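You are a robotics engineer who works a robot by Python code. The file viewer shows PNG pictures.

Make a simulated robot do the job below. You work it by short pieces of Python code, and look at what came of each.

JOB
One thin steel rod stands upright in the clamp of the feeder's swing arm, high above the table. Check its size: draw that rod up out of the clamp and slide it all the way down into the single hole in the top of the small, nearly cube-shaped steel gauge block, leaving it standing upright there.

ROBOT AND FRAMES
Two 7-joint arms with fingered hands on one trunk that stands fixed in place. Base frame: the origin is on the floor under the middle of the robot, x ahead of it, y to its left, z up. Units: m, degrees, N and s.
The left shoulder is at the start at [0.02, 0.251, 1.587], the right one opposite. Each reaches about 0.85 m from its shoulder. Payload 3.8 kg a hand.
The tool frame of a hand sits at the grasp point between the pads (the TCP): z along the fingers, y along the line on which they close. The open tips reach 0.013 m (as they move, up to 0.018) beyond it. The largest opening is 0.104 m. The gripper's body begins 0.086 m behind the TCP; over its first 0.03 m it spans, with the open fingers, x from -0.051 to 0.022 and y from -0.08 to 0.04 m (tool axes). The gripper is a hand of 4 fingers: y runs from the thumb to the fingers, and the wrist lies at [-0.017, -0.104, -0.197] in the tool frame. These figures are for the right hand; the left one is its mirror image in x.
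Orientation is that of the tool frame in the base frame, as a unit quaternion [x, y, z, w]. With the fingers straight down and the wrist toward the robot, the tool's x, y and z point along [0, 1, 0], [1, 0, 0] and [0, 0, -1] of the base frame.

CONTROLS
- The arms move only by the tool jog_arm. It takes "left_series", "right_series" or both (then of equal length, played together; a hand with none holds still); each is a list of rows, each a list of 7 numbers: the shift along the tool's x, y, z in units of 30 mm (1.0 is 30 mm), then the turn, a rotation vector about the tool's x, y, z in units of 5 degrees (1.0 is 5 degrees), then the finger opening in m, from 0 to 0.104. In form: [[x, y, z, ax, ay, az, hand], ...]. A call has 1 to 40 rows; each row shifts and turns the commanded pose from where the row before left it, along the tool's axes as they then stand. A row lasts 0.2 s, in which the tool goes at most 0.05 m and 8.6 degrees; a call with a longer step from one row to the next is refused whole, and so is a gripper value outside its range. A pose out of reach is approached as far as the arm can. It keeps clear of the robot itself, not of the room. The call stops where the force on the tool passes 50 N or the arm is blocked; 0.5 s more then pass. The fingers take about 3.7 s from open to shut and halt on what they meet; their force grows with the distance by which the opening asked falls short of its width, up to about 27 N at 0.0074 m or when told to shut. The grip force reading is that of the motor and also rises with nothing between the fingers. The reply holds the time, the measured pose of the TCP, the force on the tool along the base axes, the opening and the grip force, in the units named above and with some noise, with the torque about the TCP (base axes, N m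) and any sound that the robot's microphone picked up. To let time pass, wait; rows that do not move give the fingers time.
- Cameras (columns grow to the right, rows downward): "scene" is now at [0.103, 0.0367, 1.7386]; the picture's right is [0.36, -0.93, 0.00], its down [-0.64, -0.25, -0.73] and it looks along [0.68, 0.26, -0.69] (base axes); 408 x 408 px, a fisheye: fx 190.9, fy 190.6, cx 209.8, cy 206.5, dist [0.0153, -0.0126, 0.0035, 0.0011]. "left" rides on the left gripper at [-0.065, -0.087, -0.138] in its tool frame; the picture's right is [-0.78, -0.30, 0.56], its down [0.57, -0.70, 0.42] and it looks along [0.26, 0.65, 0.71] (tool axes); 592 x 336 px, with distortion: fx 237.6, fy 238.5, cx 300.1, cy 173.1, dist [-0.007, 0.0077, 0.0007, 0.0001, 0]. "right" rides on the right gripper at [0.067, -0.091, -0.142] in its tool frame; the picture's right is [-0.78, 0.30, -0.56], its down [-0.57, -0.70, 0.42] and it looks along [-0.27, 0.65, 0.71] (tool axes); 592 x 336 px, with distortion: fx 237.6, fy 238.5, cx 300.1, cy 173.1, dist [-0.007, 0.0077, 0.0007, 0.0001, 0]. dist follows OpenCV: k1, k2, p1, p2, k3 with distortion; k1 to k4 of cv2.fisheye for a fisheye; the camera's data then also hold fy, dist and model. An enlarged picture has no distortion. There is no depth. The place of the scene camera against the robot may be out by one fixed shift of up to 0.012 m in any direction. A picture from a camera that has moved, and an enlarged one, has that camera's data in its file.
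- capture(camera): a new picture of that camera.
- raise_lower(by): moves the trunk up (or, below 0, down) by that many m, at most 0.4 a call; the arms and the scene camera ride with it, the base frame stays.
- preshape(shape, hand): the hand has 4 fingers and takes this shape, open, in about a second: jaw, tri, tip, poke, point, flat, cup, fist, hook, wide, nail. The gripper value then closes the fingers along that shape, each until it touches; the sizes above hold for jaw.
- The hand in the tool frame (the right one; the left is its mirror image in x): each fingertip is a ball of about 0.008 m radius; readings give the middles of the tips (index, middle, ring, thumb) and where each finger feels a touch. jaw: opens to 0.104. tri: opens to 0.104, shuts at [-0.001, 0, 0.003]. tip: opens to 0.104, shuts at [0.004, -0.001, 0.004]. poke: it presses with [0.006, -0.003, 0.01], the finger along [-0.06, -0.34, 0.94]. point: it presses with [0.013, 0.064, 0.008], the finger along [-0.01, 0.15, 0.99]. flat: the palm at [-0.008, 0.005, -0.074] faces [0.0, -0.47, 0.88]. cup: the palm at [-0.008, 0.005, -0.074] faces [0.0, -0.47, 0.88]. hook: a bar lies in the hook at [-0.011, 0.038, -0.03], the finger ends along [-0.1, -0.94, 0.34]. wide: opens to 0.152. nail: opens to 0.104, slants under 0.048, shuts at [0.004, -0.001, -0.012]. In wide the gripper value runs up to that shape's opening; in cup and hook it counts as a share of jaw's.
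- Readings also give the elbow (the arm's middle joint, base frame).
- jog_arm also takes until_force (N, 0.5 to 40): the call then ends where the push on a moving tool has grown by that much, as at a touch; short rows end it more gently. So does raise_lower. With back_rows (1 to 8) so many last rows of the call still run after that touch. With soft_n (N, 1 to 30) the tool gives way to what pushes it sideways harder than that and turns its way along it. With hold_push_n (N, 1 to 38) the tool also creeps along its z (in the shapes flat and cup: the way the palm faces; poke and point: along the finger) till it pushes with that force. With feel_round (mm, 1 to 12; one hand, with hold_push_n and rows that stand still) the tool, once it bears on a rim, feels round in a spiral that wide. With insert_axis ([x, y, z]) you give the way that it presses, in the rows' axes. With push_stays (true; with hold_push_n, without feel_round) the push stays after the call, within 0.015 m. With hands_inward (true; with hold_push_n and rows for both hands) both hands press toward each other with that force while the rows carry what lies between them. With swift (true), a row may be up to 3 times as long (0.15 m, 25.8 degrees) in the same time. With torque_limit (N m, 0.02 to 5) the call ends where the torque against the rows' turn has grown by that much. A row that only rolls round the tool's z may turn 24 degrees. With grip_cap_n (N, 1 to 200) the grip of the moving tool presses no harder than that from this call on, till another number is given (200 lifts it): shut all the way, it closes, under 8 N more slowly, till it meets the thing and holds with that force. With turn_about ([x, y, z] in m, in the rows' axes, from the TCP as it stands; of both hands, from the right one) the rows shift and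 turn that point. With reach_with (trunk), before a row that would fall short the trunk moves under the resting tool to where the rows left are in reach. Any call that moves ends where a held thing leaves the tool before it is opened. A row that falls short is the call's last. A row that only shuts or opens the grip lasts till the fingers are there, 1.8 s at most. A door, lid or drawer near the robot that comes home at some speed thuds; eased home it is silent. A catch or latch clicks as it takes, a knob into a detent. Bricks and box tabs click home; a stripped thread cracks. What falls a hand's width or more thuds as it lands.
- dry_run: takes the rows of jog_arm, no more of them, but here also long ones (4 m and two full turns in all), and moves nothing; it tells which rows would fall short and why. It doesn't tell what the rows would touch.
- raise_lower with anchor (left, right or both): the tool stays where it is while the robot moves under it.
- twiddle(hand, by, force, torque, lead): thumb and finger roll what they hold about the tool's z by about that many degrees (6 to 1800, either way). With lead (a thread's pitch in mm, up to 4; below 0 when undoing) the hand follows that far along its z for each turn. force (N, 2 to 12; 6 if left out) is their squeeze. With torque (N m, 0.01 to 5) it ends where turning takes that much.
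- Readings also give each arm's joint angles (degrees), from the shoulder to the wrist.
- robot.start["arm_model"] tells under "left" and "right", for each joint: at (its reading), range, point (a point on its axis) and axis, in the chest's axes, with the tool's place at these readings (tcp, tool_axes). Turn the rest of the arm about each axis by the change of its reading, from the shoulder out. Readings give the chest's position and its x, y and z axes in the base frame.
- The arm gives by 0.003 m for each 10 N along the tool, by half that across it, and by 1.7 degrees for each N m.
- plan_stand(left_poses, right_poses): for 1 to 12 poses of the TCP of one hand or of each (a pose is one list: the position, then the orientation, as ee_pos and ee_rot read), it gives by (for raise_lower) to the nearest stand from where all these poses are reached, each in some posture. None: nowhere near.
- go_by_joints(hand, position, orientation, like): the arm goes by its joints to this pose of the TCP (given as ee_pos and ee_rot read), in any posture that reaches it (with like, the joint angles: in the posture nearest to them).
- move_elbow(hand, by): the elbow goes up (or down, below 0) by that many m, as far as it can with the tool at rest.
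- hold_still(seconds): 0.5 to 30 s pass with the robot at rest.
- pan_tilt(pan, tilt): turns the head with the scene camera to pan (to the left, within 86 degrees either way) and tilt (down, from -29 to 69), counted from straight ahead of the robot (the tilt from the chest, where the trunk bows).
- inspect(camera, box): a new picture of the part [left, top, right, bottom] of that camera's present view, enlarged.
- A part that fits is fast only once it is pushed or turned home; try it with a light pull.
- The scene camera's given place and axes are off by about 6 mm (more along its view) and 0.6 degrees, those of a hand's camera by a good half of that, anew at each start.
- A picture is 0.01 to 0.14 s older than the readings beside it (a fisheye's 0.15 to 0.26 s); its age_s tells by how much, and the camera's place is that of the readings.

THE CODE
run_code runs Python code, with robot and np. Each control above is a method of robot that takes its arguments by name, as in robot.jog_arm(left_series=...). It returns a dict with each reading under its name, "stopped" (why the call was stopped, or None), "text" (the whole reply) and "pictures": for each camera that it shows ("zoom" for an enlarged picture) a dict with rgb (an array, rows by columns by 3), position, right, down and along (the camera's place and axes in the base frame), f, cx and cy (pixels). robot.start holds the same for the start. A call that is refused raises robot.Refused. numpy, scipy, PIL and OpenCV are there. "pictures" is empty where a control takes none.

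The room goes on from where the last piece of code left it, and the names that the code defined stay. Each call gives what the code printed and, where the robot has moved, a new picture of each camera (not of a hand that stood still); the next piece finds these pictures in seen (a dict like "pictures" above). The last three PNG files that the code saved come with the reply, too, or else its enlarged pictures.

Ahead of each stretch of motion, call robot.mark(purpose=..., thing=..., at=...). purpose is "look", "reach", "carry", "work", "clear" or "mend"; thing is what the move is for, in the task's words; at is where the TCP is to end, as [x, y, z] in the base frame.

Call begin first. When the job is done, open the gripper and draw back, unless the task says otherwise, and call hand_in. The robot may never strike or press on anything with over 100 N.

Request:
begin()

```text
The code runs in /workdir/runs/start0.
time_s: 0.0
left_ee_pos: [0.3619, 0.3895, 1.4911]
left_ee_rot: [0.706, 0.708, 0.0, 0.0]
left_contact_force: [-0.4, 0.4, 0.6]
left_moment: [0.03, -0.03, -0.01]
left_gripper_width: 0.1036
left_grasp_force: 0.0
left_shape: jaw
left_fingertips: [[-0.0122, 0.0582, 0.0031], [0.0119, 0.06, 0.0035], [0.0352, 0.0602, -0.0007], [0.0, -0.0603, 0.0003]]
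left_joint angles: [11.8, 76.6, 19.1, 134.0, 76.5, -93.5, 38.5]
left_elbow: [0.0631, 0.5663, 1.5258]
right_ee_pos: [0.432, 0.0017, 1.4878]
right_ee_rot: [0.707, 0.707, 0.0, 0.0]
right_contact_force: [0.6, -0.1, 0.6]
right_moment: [-0.01, 0.0, 0.02]
right_gripper_width: 0.1039
right_grasp_force: 0.1
right_shape: jaw
right_fingertips: [[0.012, 0.0592, 0.0029], [-0.0109, 0.06, 0.0041], [-0.0356, 0.0584, -0.0012], [0.0003, -0.0601, 0.0009]]
right_joint angles: [115.5, 16.5, -97.4, 112.0, -104.3, 84.4, -83.0]
right_elbow: [0.3088, -0.3103, 1.7198]
trunk travel left (down, up): [-0.737, 0.02]
chest position: [0.0037, 0.0026, 1.585]
chest axes: [[1.0, 0.0, -0.0021], [0.0, 1.0, -0.0013], [0.0021, 0.0013, 1.0]]
head pan, tilt: [21.1, 43.3]
at 0 s; pictures: scene, right, left
```

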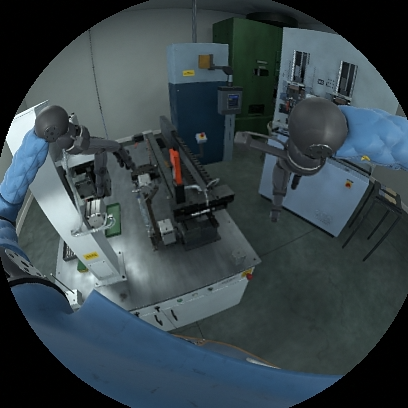

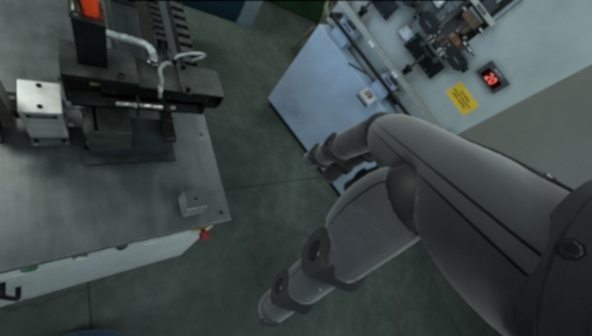

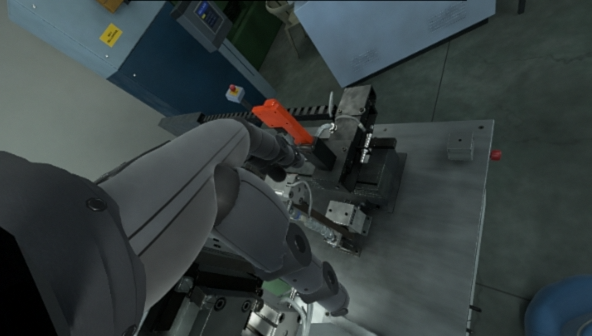

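```python
import numpy as np, cv2
from PIL import Image
print(robot.start.keys())
for k,p in robot.start['pictures'].items():
    print(k,{a:b for a,b in p.items() if a!='rgb'})
print(robot.start['arm_model'])
r=robot.inspect(camera='scene',box=[110,110,270,270])
r=robot.inspect(camera='scene',box=[40,120,180,280])
r=robot.inspect(camera='left',box=[200,70,420,290])
```

```text
dict_keys(['stopped', 'text', 'time_s', 'left_ee_pos', 'left_ee_rot', 'left_contact_force', 'left_moment', 'left_gripper_width', 'left_grasp_force', 'left_shape', 'left_fingertips', 'left_joint angles', 'left_elbow', 'right_ee_pos', 'right_ee_rot', 'right_contact_force', 'right_moment', 'right_gripper_width', 'right_grasp_force', 'right_shape', 'right_fingertips', 'right_joint angles', 'right_elbow', 'trunk travel left (down, up)', 'chest position', 'chest axes', 'head pan, tilt', 'pictures', 'arm_model'])
scene {'position': array([0.103 , 0.0367, 1.7386]), 'right': array([ 3.602e-01, -9.329e-01,  4.000e-04]), 'down': array([-0.6413, -0.2479, -0.7262]), 'along': array([ 0.6775,  0.2613, -0.6875]), 'f': 190.9, 'cx': 209.8, 'cy': 206.5, 'fy': 190.6, 'dist': array([ 0.0153, -0.0126,  0.0035,  0.0011]), 'model': 'fisheye', 'age_s': 0.193}
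right {'position': array([0.3431, 0.067 , 1.6322]), 'right': array([ 0.2955, -0.7756,  0.5578]), 'down': array([-0.7016, -0.5726, -0.4243]), 'along': array([ 0.6485, -0.266 , -0.7133]), 'f': 237.6, 'cx': 300.1, 'cy': 173.1, 'fy': 238.5, 'dist': array([-0.007 ,  0.0077,  0.0007,  0.0001,  0.    ]), 'model': 'radial', 'age_s': 0.024}
left {'position': array([0.2762, 0.3256, 1.6287]), 'right': array([-0.2963, -0.7762, -0.5565]), 'down': array([-0.7021,  0.5719, -0.4241]), 'along': array([ 0.6475,  0.265 , -0.7145]), 'f': 237.6, 'cx': 300.1, 'cy': 173.1, 'fy': 238.5, 'dist': array([-0.007 ,  0.0077,  0.0007,  0.0001,  0.    ]), 'model': 'radial', 'age_s': 0.054}
{'left': {'at': [11.76, 76.6, 19.05, 133.96, 76.53, -93.53, 38.52], 'range': [[-66.0, 170.0], [-23.0, 147.0], [-147.0, 147.0], [2.0, 144.0], [-164.0, 164.0], [-115.0, 115.0], [-172.0, 172.0]], 'point': [[0.0165, 0.1796, 0.0011], [0.0165, 0.2486, 0.0012], [0.0211, 0.3427, -0.0206], [0.0573, 0.5645, -0.0566], [0.1317, 0.5276, -0.0014], [0.2503, 0.4018, 0.1039], [0.2835, 0.4019, 0.0601]], 'axis': [[0.0, -1.0, -0.0013], [0.9786, -0.0003, 0.206], [-0.0477, -0.9731, 0.2255], [0.5088, -0.2179, -0.8328], [-0.5856, 0.6214, -0.5204], [-0.4951, -0.7826, -0.3773], [-0.6045, -0.0016, 0.7966]], 'slides': [False, False, False, False, False, False, False], 'tcp': [0.3554, 0.3854, -0.0923], 'tool_axes': [[-0.0012, 1.0, 0.0011], [1.0, 0.0012, 0.0034], [0.0034, 0.0011, -1.0]]}, 'right': {'at': [115.53, 16.51, -97.44, 112.03, -104.34, 84.37, -83.0], 'range': [[-66.0, 170.0], [-23.0, 147.0], [-147.0, 147.0], [2.0, 144.0], [-164.0, 164.0], [-115.0, 115.0], [-172.0, 172.0]], 'point': [[0.0165, -0.1837, 0.0006], [0.0165, -0.2527, 0.0005], [0.1001, -0.2803, 0.0406], [0.3043, -0.3164, 0.1344], [0.3279, -0.2196, 0.1316], [0.3205, -0.0196, 0.1014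], [0.3538, -0.0195, 0.0576]], 'axis': [[0.0, -1.0, -0.0013], [0.433, 0.0012, -0.9014], [0.8642, -0.2848, 0.4148], [-0.3962, 0.1229, 0.9099], [-0.0367, 0.9881, -0.1495], [-0.7907, -0.1202, -0.6003], [0.6046, 0.0013, -0.7966]], 'slides': [False, False, False, False, False, False, False], 'tcp': [0.4256, -0.0025, -0.0948], 'tool_axes': [[0.0005, 1.0, 0.002], [1.0, -0.0006, 0.0034], [0.0034, 0.002, -1.0]]}}
at 0 s; pictures: 002_zoom.png, 003_zoom.png, 004_zoom.png
```

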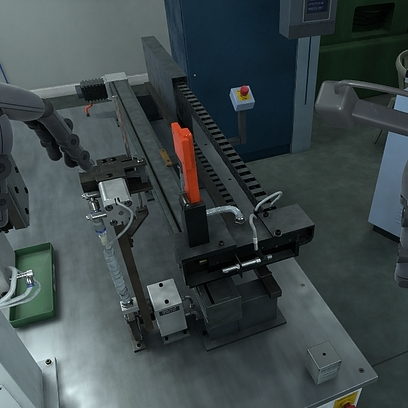

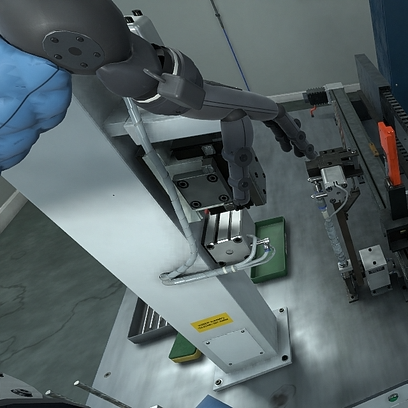

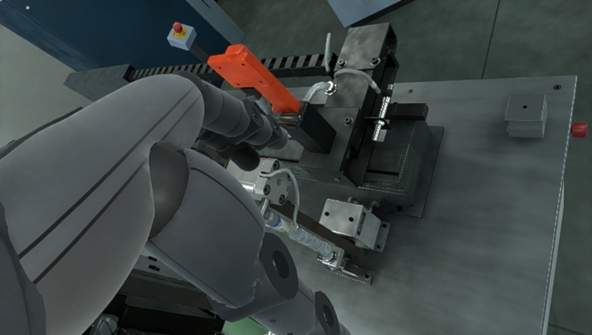

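```python
Z={}
def zoom(cam,box,name=None):
    r=robot.inspect(camera=cam,box=box)
    p=r['pictures']['zoom']
    if name: Z[name]=p
    print(name,{a:b for a,b in p.items() if a!='rgb'},p['rgb'].shape)
    return p
def save(p,fn,s=2):
    a=p['rgb'] if isinstance(p,dict) else p
    Image.fromarray(a).resize((a.shape[1]*s,a.shape[0]*s),Image.BICUBIC).save(fn)
save(zoom('scene',[120,150,175,205],'s_rod'),'a.png')
save(zoom('scene',[215,235,265,285],'s_blk'),'b.png')
save(zoom('right',[0,0,160,160],'r_rod'),'c.png')
```

```text
s_rod {'position': array([0.103 , 0.0367, 1.7386]), 'right': array([ 3.602e-01, -9.329e-01,  4.000e-04]), 'down': array([-0.6413, -0.2479, -0.7262]), 'along': array([ 0.6775,  0.2613, -0.6875]), 'f': 1203.2, 'cx': 629.5, 'cy': 407.0, 'age_s': 0.193} (408, 408, 3)
s_blk {'position': array([0.103 , 0.0367, 1.7386]), 'right': array([ 3.602e-01, -9.329e-01,  4.000e-04]), 'down': array([-0.6413, -0.2479, -0.7262]), 'along': array([ 0.6775,  0.2613, -0.6875]), 'f': 1368.1, 'cx': -30.5, 'cy': -206.5, 'age_s': 0.193} (408, 408, 3)
r_rod {'position': array([0.3431, 0.067 , 1.6322]), 'right': array([ 0.2955, -0.7756,  0.5578]), 'down': array([-0.7016, -0.5726, -0.4243]), 'along': array([ 0.6485, -0.266 , -0.7133]), 'f': 498.4, 'cx': 640.6, 'cy': 362.0, 'age_s': 0.024} (335, 592, 3)
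at 0 s; pictures: a.png, b.png, c.png
```

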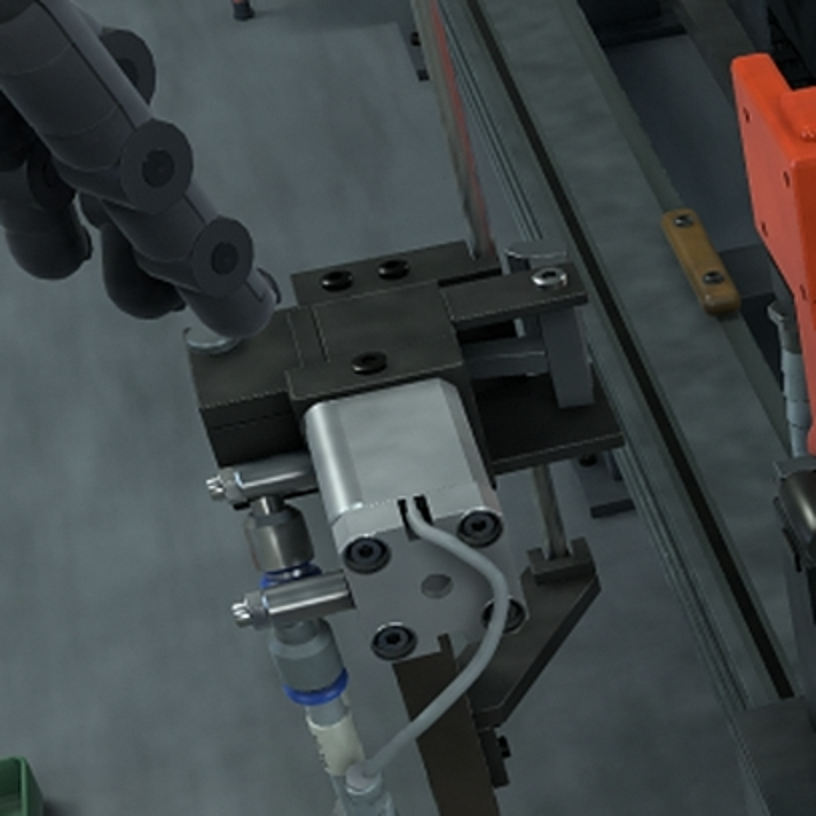

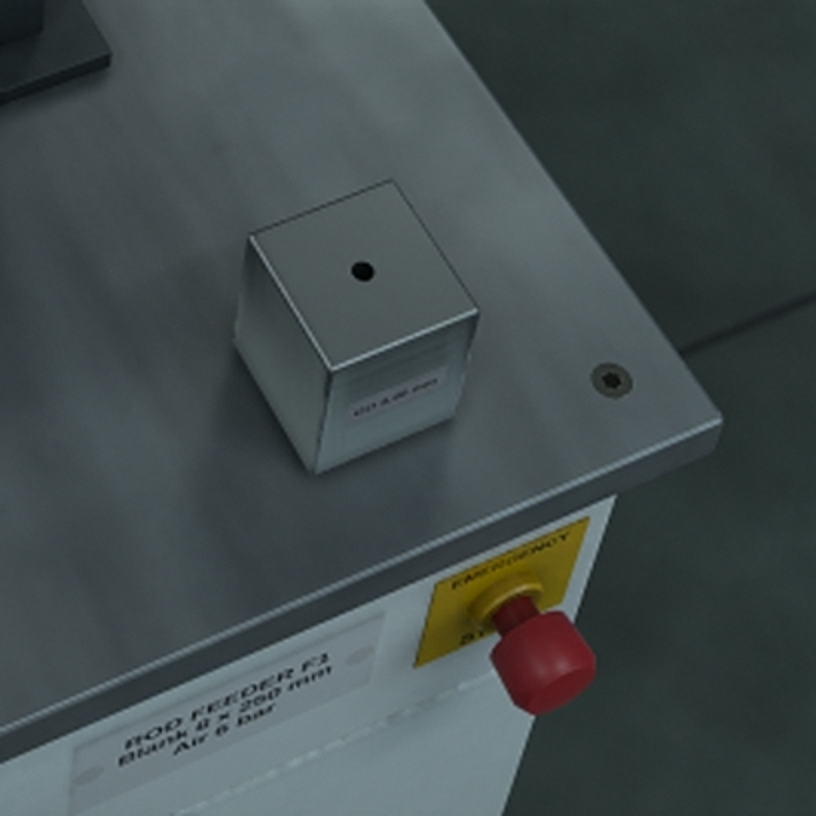

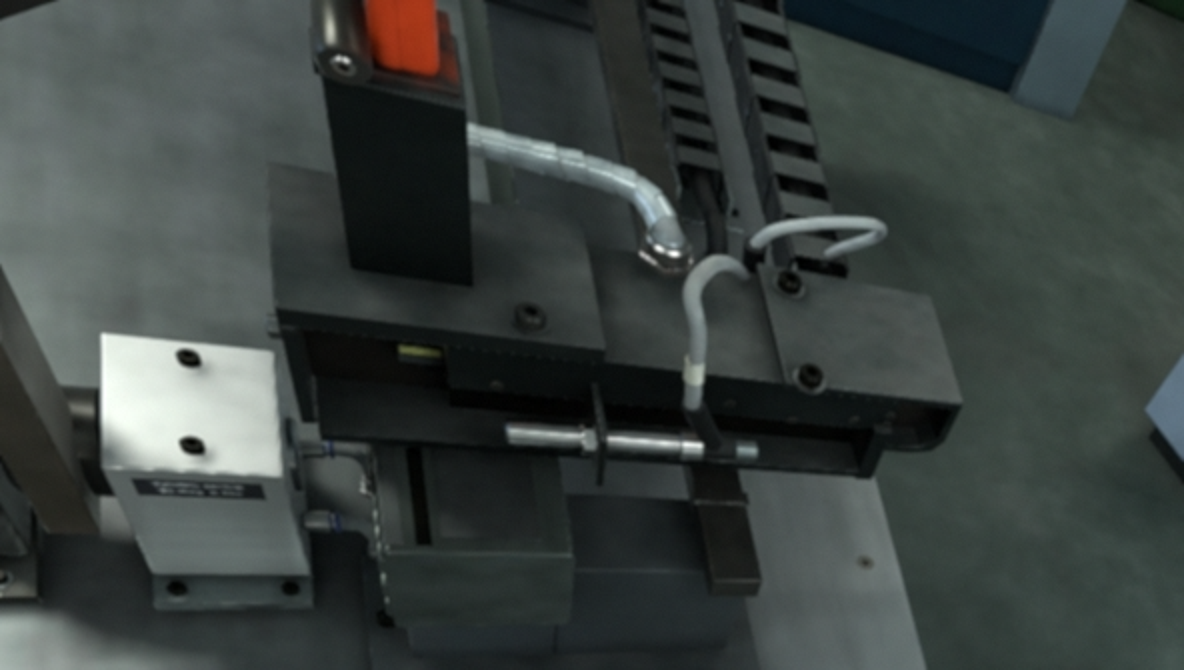

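```python
save(zoom('scene',[120,125,190,195],'s_rod2'),'a.png')
save(zoom('left',[250,120,350,200],'l_rod'),'b.png')
save(zoom('left',[430,115,510,175],'l_blk'),'c.png')
```

```text
s_rod2 {'position': array([0.103 , 0.0367, 1.7386]), 'right': array([ 3.602e-01, -9.329e-01,  4.000e-04]), 'down': array([-0.6413, -0.2479, -0.7262]), 'along': array([ 0.6775,  0.2613, -0.6875]), 'f': 929.5, 'cx': 504.4, 'cy': 461.0, 'age_s': 0.193} (408, 408, 3)
l_rod {'position': array([0.2762, 0.3256, 1.6287]), 'right': array([-0.2963, -0.7762, -0.5565]), 'down': array([-0.7021,  0.5719, -0.4241]), 'along': array([ 0.6475,  0.265 , -0.7145]), 'f': 996.7, 'cx': 296.2, 'cy': 222.1, 'age_s': 0.054} (335, 592, 3)
l_blk {'position': array([0.2762, 0.3256, 1.6287]), 'right': array([-0.2963, -0.7762, -0.5565]), 'down': array([-0.7021,  0.5719, -0.4241]), 'along': array([ 0.6475,  0.265 , -0.7145]), 'f': 1326.7, 'cx': -653.7, 'cy': 324.3, 'age_s': 0.054} (335, 592, 3)
at 0 s; pictures: a.png, b.png, c.png
```

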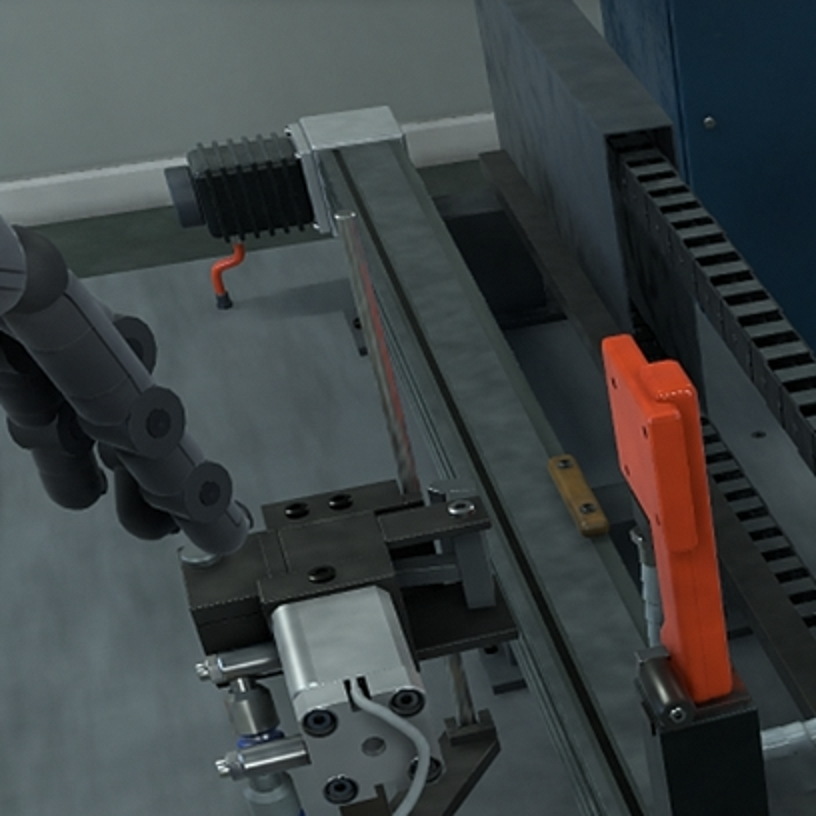

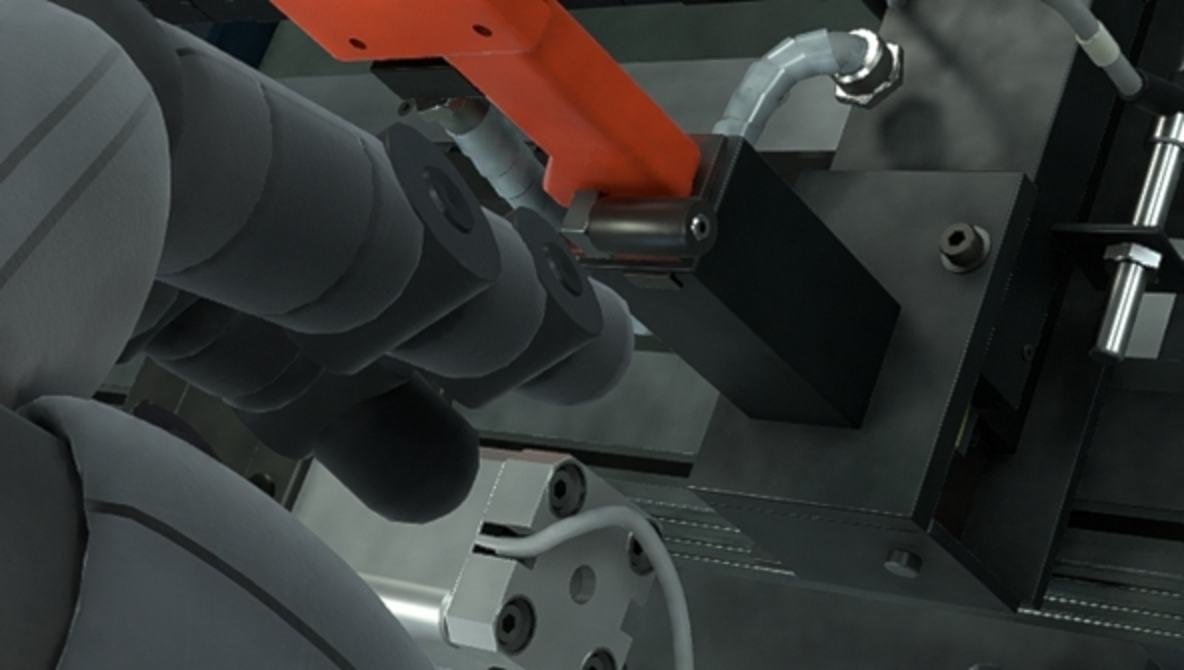

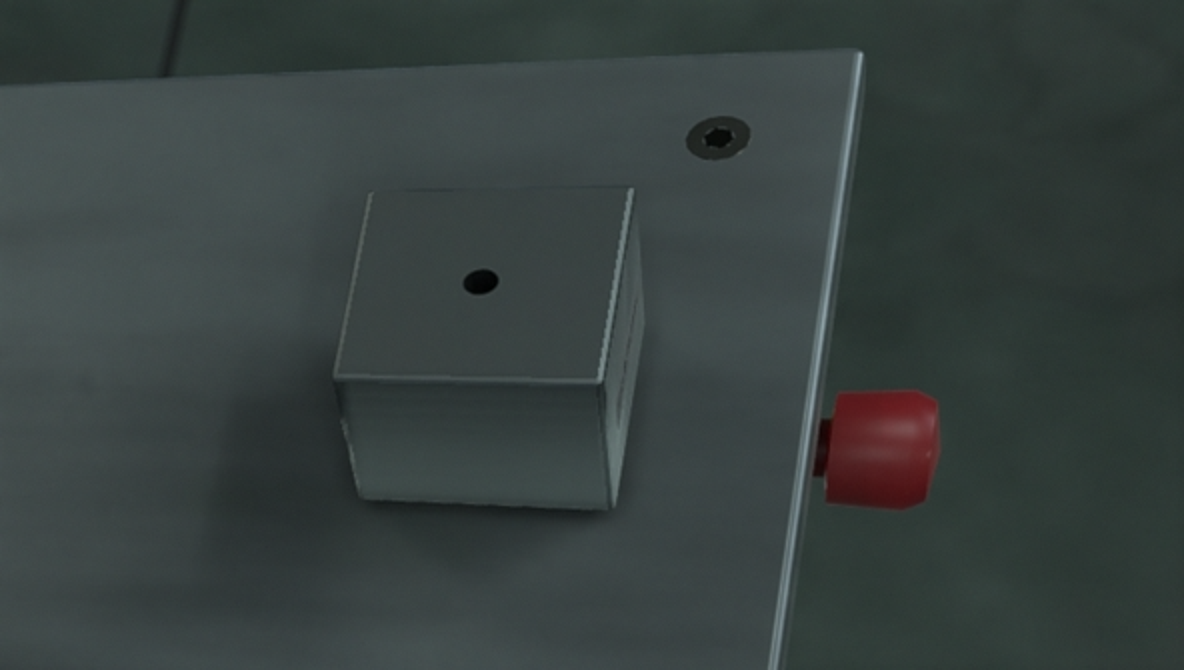

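```python
save(zoom('right',[160,175,240,235],'r_blk'),'a.png')
save(zoom('scene',[225,245,250,270],'s_blk2'),'b.png')
save(zoom('scene',[213,268,243,290],'s_lab'),'c.png')
def ray(p,u,v,s=2):
    # u,v in s-times upscaled picture
    u=(u+0.5)/s-0.5; v=(v+0.5)/s-0.5
    d=p['along']+p['right']*(u-p['cx'])/p['f']+p['down']*(v-p['cy'])/p.get('fy',p['f'])
    return np.array(p['position']),d/np.linalg.norm(d)
def tri(*rays):
    A=np.zeros((3,3));b=np.zeros(3)
    for o,d in rays:
        M=np.eye(3)-np.outer(d,d);A+=M;b+=M@o
    x=np.linalg.solve(A,b)
    return x.round(4),[round(float(np.linalg.norm(np.cross(x-o,d))),4) for o,d in rays]
print('hole',tri(ray(Z['s_blk'],363,271),ray(Z['l_blk'],480,281)))
print('screw table',tri(ray(Z['s_blk'],612,381),ray(Z['l_blk'],718,138)))
print('cyl screw TR',tri(ray(Z['s_rod'],481,526),ray(Z['l_rod'],566,489)))
print('cyl screw TL',tri(ray(Z['s_rod'],366,552),ray(Z['l_rod'],514,624)))
print('cyl ctr',tri(ray(Z['s_rod'],436,585),ray(Z['l_rod'],582,584)))
```

```text
r_blk {'position': array([0.3431, 0.067 , 1.6322]), 'right': array([ 0.2955, -0.7756,  0.5578]), 'down': array([-0.7016, -0.5726, -0.4243]), 'along': array([ 0.6485, -0.266 , -0.7133]), 'f': 1328.5, 'cx': 856.3, 'cy': -10.3, 'age_s': 0.024} (335, 592, 3)
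s_blk2 {'position': array([0.103 , 0.0367, 1.7386]), 'right': array([ 3.602e-01, -9.329e-01,  4.000e-04]), 'down': array([-0.6413, -0.2479, -0.7262]), 'along': array([ 0.6775,  0.2613, -0.6875]), 'f': 1522.0, 'cx': -26.7, 'cy': -219.0, 'age_s': 0.193} (408, 408, 3)
s_lab {'position': array([0.103 , 0.0367, 1.7386]), 'right': array([ 3.602e-01, -9.329e-01,  4.000e-04]), 'down': array([-0.6413, -0.2479, -0.7262]), 'along': array([ 0.6775,  0.2613, -0.6875]), 'f': 1522.0, 'cx': 47.8, 'cy': -409.2, 'age_s': 0.193} (408, 408, 3)
hole (array([0.658 , 0.089 , 0.9018]), [0.0027, 0.0027])
screw table (array([ 0.6949, -0.0046,  0.8273]), [0.0029, 0.0029])
cyl screw TR (array([0.5481, 0.4494, 1.3209]), [0.001, 0.001])
cyl screw TL (array([0.5244, 0.4711, 1.3225]), [0.0013, 0.0013])
cyl ctr (array([0.5364, 0.4607, 1.305 ]), [0.0015, 0.0015])
at 0 s; pictures: a.png, b.png, c.png
```

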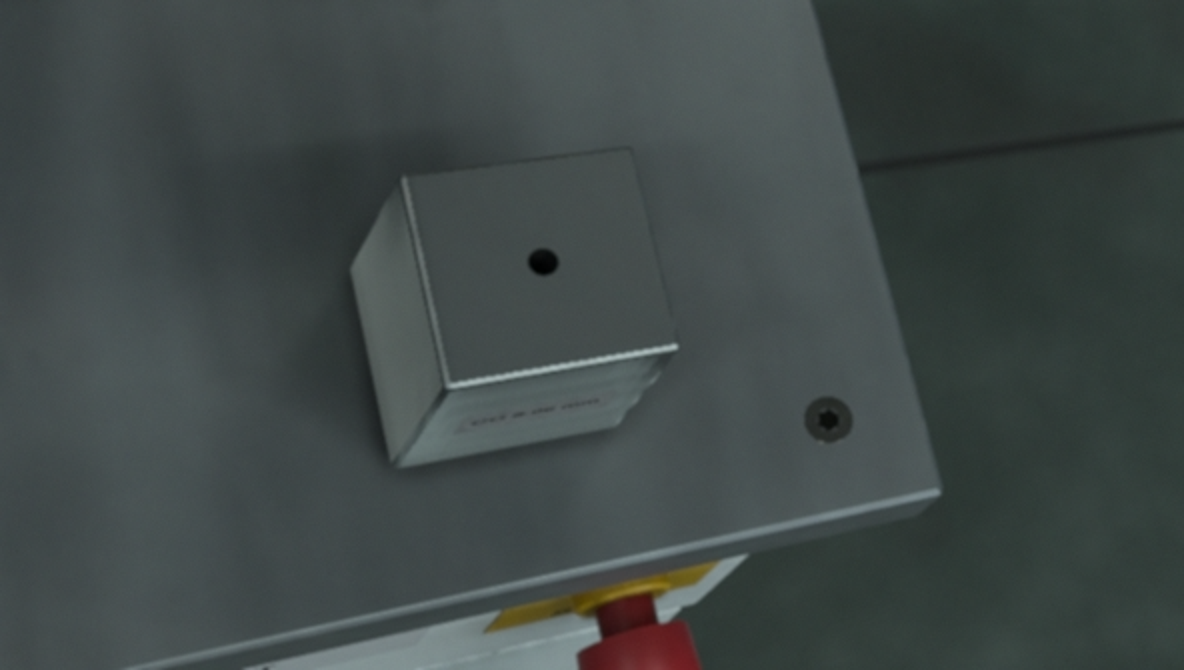

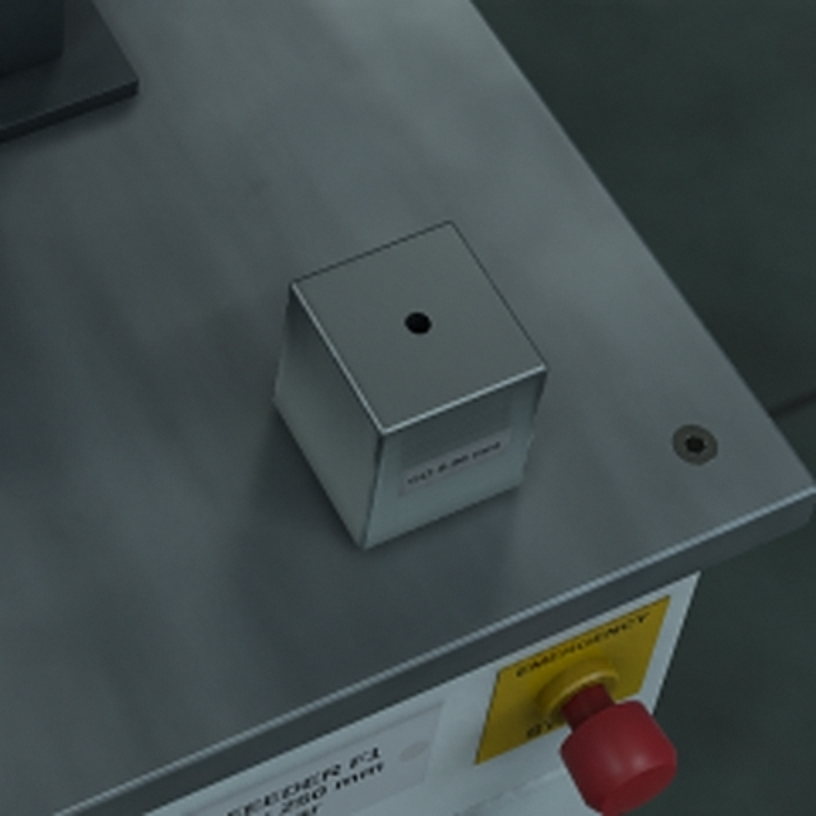

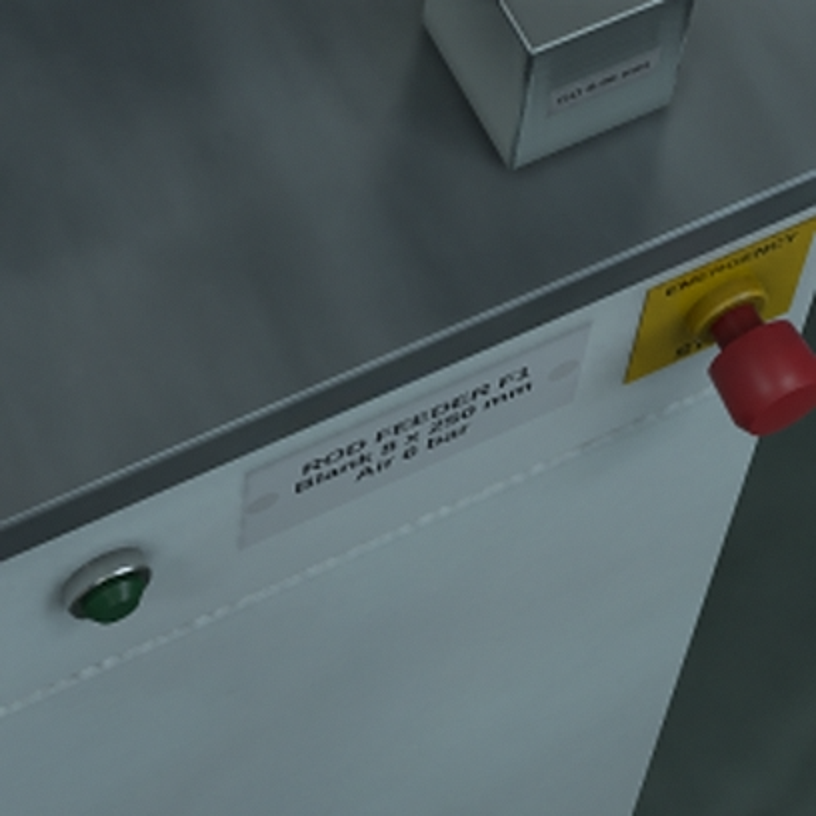

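```python
S,L,Rr=Z['s_blk'],Z['l_blk'],Z['r_blk']
pts={'hole':((363,271),(480,281),(543,262)),
'screw':((612,381),(718,138),(828,419)),
'c_farleft':((250,236),(371,192),(404,177)),
'c_farright':((393,180),None,(631,147)),
'c_nearright':((479,311),None,(678,347)),
'c_nearleft':((331,368),None,(448,387)),
}
# left cam: corners: near-left = (602,381), near-right=(633,188), far-left=(335,377), far-right=(371,192)
pts={'hole':((363,271),(480,281),(543,262)),
'screw':((612,381),(718,138),(828,419)),
'c_farleft':((250,236),(335,377),(404,177)),
'c_farright':((393,180),(371,192),(631,147)),
'c_nearright':((479,311),(633,188),(678,347)),
'c_nearleft':((331,368),(602,381),(448,387)),
'b_nearleft':((315,473),(612,509),(394,466)),
'b_farleft':((235,341),(361,497),(351,270)),
'tablecorner':((722,416),(862,51),(941,490)),
}
for k,(a,b,c) in pts.items():
    print(k,tri(ray(S,*a),ray(L,*b),ray(Rr,*c)),tri(ray(L,*b),ray(Rr,*c)))
P=Z['s_rod2']
o,dt=ray(P,345,215); o,db=ray(P,468,724); o,dc=ray(P,411,495)
for d in (dt,dc,db): print(d,np.degrees(np.arctan2(d[1],d[0])),d[2]/np.hypot(d[0],d[1]))
st=dt[2]/np.hypot(*dt[:2]); sb=db[2]/np.hypot(*db[:2])
for Lr in (0.24,0.245,0.25):
    h=Lr/(st-sb); print(Lr,h,o+dt/np.hypot(*dt[:2])*h,o+dc/np.hypot(*dc[:2])*h,o+db/np.hypot(*db[:2])*h)
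save(zoom('scene',[138,160,168,190],'s_cl'),'a.png',3)
save(zoom('scene',[135,135,165,165],'s_top'),'b.png',3)
save(zoom('left',[130,90,300,220],'l_wide'),'c.png',2)
```

```text
hole (array([0.6691, 0.0839, 0.8864]), [0.0077, 0.001, 0.0068]) (array([0.6783, 0.0779, 0.8712]), [0.0011, 0.0011])
screw (array([ 0.7068, -0.0123,  0.8108]), [0.0085, 0.0005, 0.0082]) (array([ 0.7202, -0.0223,  0.7875]), [0.0011, 0.0011])
c_farleft (array([0.6694, 0.1262, 0.8849]), [0.0074, 0.0014, 0.0065]) (array([0.6777, 0.1215, 0.8717]), [0.0016, 0.0016])
c_farright (array([0.7127, 0.0835, 0.884 ]), [0.0078, 0.0014, 0.0073]) (array([0.7232, 0.0775, 0.8685]), [0.002, 0.002])
c_nearright (array([0.6689, 0.0411, 0.885 ]), [0.0079, 0.0008, 0.0073]) (array([0.6795, 0.0335, 0.867 ]), [0.0012, 0.0012])
c_nearleft (array([0.6249, 0.0841, 0.8891]), [0.0074, 0.0008, 0.0068]) (array([0.6333, 0.0781, 0.8729]), [0.0009, 0.0009])
b_nearleft (array([0.6262, 0.0835, 0.8146]), [0.0068, 0.0008, 0.0062]) (array([0.6339, 0.078 , 0.7982]), [0.0008, 0.0008])
b_farleft (array([0.6689, 0.1264, 0.8139]), [0.0072, 0.0011, 0.0062]) (array([0.6771, 0.1218, 0.7993]), [0.0009, 0.0009])
tablecorner (array([ 0.7057, -0.0537,  0.812 ]), [0.0086, 0.0008, 0.0089]) (array([ 0.7215, -0.0668,  0.783 ]), [0.0013, 0.0013])
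[ 0.70285376  0.61080015 -0.36458163] 40.99158056043272 -0.3915300909927634
[ 0.65935538  0.57520143 -0.48414233] 41.10044777696915 -0.5533123123258097
[ 0.61233684  0.53431686 -0.5827084 ] 41.10751196640353 -0.7170195697780669
0.24 0.7373510225143305 [0.65955696 0.52036402 1.44990489] [0.65863695 0.52142065 1.3306146 ] [0.65857718 0.52148915 1.20990489]
0.245 0.7527125021500457 [0.6711519  0.53044035 1.44389041] [0.67021272 0.531519   1.3221149 ] [0.67015171 0.53158893 1.19889041]
0.25 0.7680739817857609 [0.68274683 0.54051668 1.43787592] [0.68178849 0.54161735 1.31361521] [0.68172623 0.5416887  1.18787592]
s_cl {'position': array([0.103 , 0.0367, 1.7386]), 'right': array([ 3.602e-01, -9.329e-01,  4.000e-04]), 'down': array([-0.6413, -0.2479, -0.7262]), 'along': array([ 0.6775,  0.2613, -0.6875]), 'f': 1522.0, 'cx': 679.6, 'cy': 469.0, 'age_s': 0.193} (408, 408, 3)
s_top {'position': array([0.103 , 0.0367, 1.7386]), 'right': array([ 3.602e-01, -9.329e-01,  4.000e-04]), 'down': array([-0.6413, -0.2479, -0.7262]), 'along': array([ 0.6775,  0.2613, -0.6875]), 'f': 1522.0, 'cx': 718.4, 'cy': 690.9, 'age_s': 0.193} (408, 408, 3)
l_wide {'position': array([0.2762, 0.3256, 1.6287]), 'right': array([-0.2963, -0.7762, -0.5565]), 'down': array([-0.7021,  0.5719, -0.4241]), 'along': array([ 0.6475,  0.265 , -0.7145]), 'f': 612.4, 'cx': 515.7, 'cy': 214.1, 'age_s': 0.054} (335, 592, 3)
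at 0 s; pictures: a.png, b.png, c.png
```

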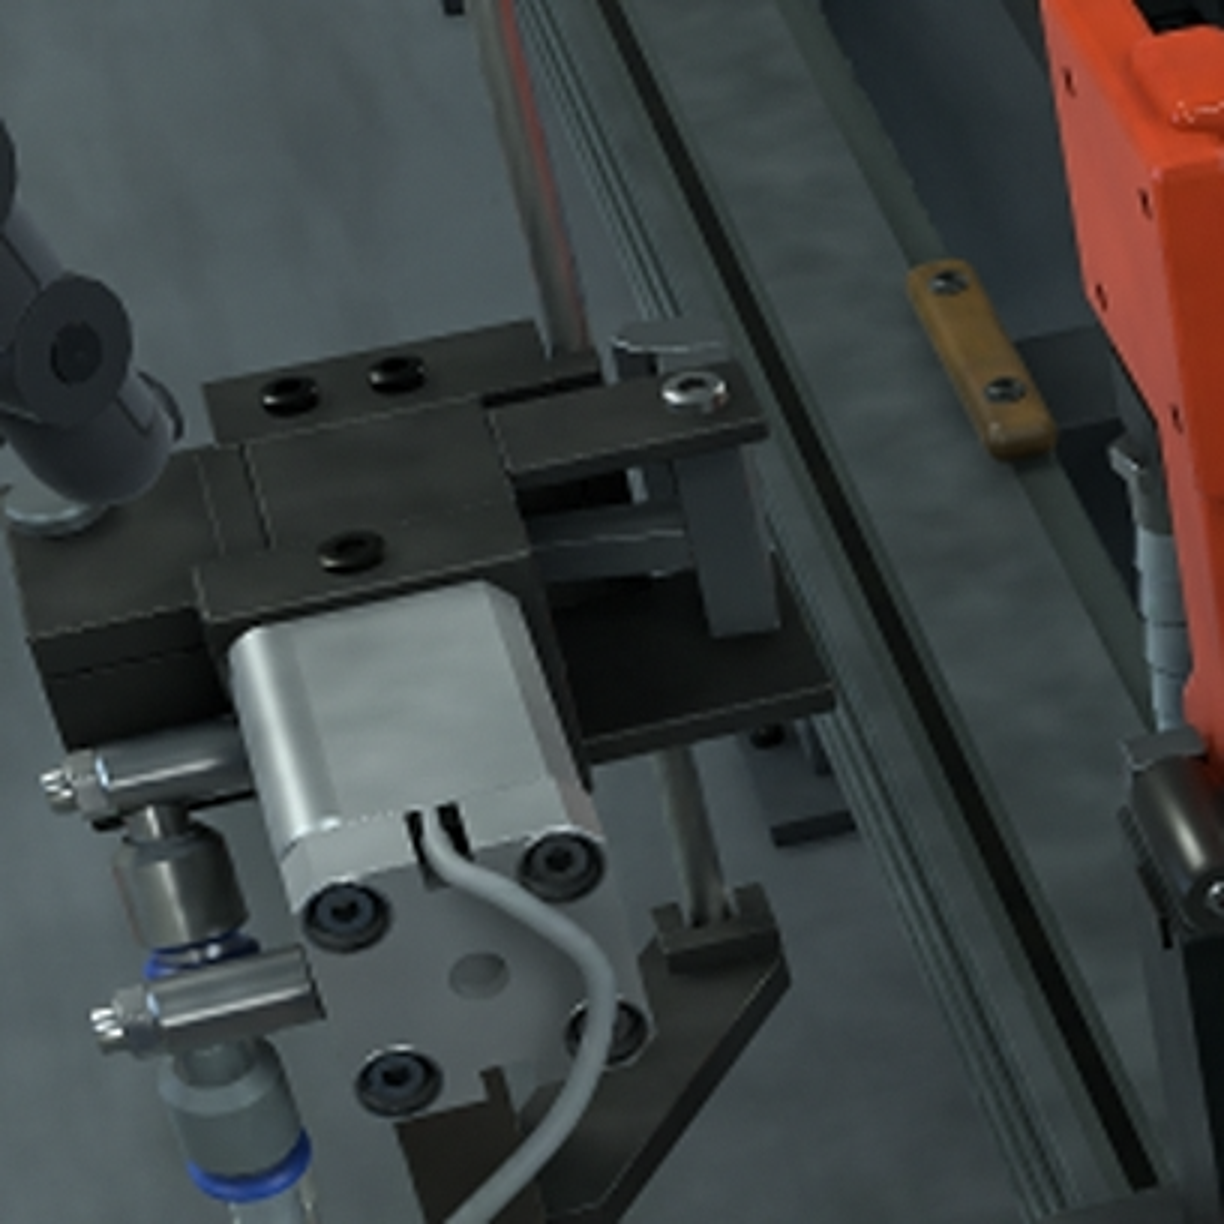

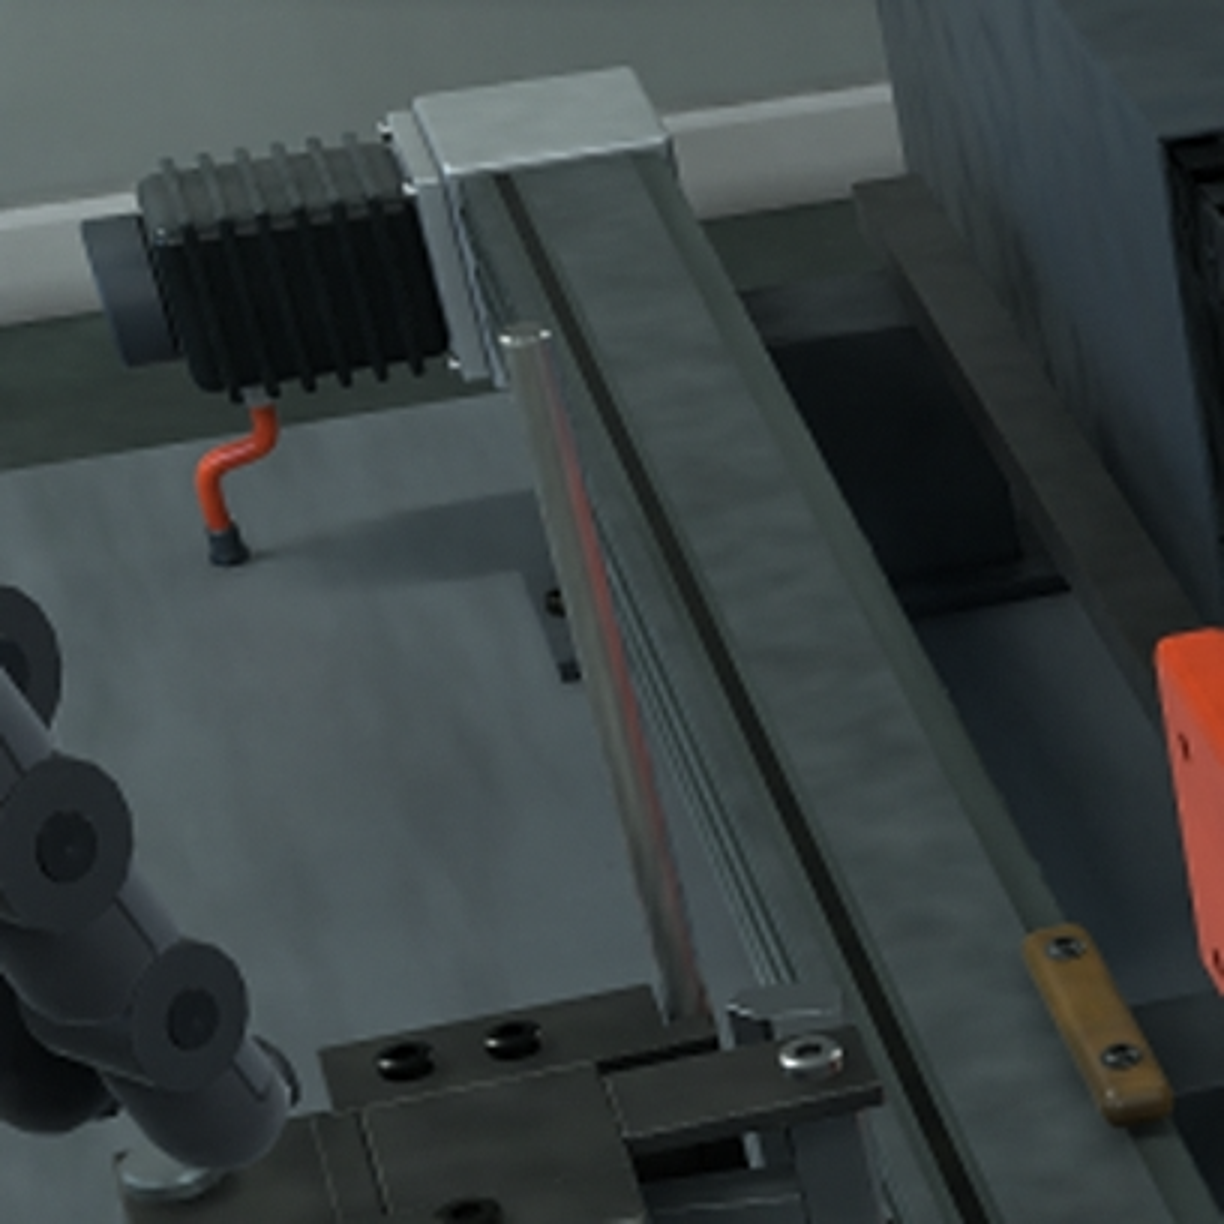

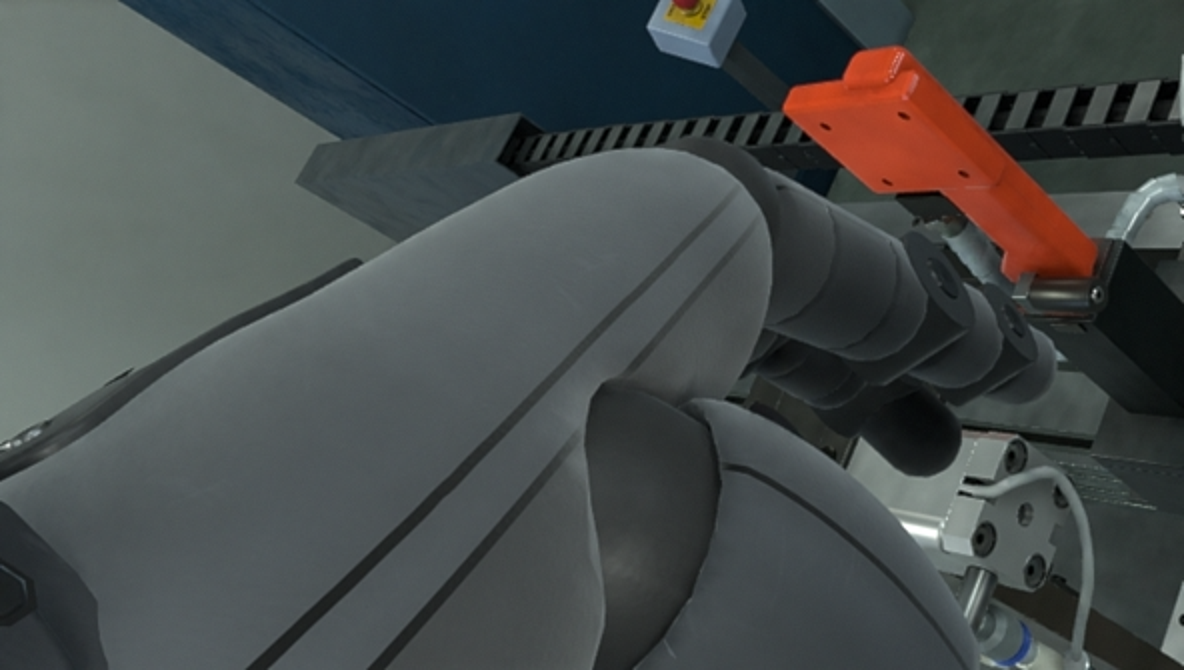

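```python
print('orange top far',tri(ray(Z['s_rod2'],604,343),ray(Z['l_wide'],786,103)))
print('orange hole1',tri(ray(Z['s_rod2'],614,383),ray(Z['l_wide'],825,126)))
print('orange hole2',tri(ray(Z['s_rod2'],645,433),ray(Z['l_wide'],903,115)))
save(zoom('scene',[0,90,130,220],'s_col'),'a.png',3)
save(zoom('left',[150,230,350,336],'l_press'),'b.png',2)
save(robot.start['pictures']['scene'],'c.png',3)
```

```text
orange top far (array([0.7312, 0.4625, 1.3776]), [0.0014, 0.0014])
orange hole1 (array([0.7257, 0.4571, 1.362 ]), [0.0005, 0.0005])
orange hole2 (array([0.6908, 0.4224, 1.3635]), [0.0008, 0.0008])
s_col {'position': array([0.103 , 0.0367, 1.7386]), 'right': array([ 3.602e-01, -9.329e-01,  4.000e-04]), 'down': array([-0.6413, -0.2479, -0.7262]), 'along': array([ 0.6775,  0.2613, -0.6875]), 'f': 179.8, 'cx': 385.5, 'cy': 385.5, 'age_s': 0.193} (408, 408, 3)
l_press {'position': array([0.2762, 0.3256, 1.6287]), 'right': array([-0.2963, -0.7762, -0.5565]), 'down': array([-0.7021,  0.5719, -0.4241]), 'along': array([ 0.6475,  0.265 , -0.7145]), 'f': 702.3, 'cx': 444.2, 'cy': -156.5, 'age_s': 0.054} (335, 592, 3)
at 0 s; pictures: a.png, b.png, c.png
```

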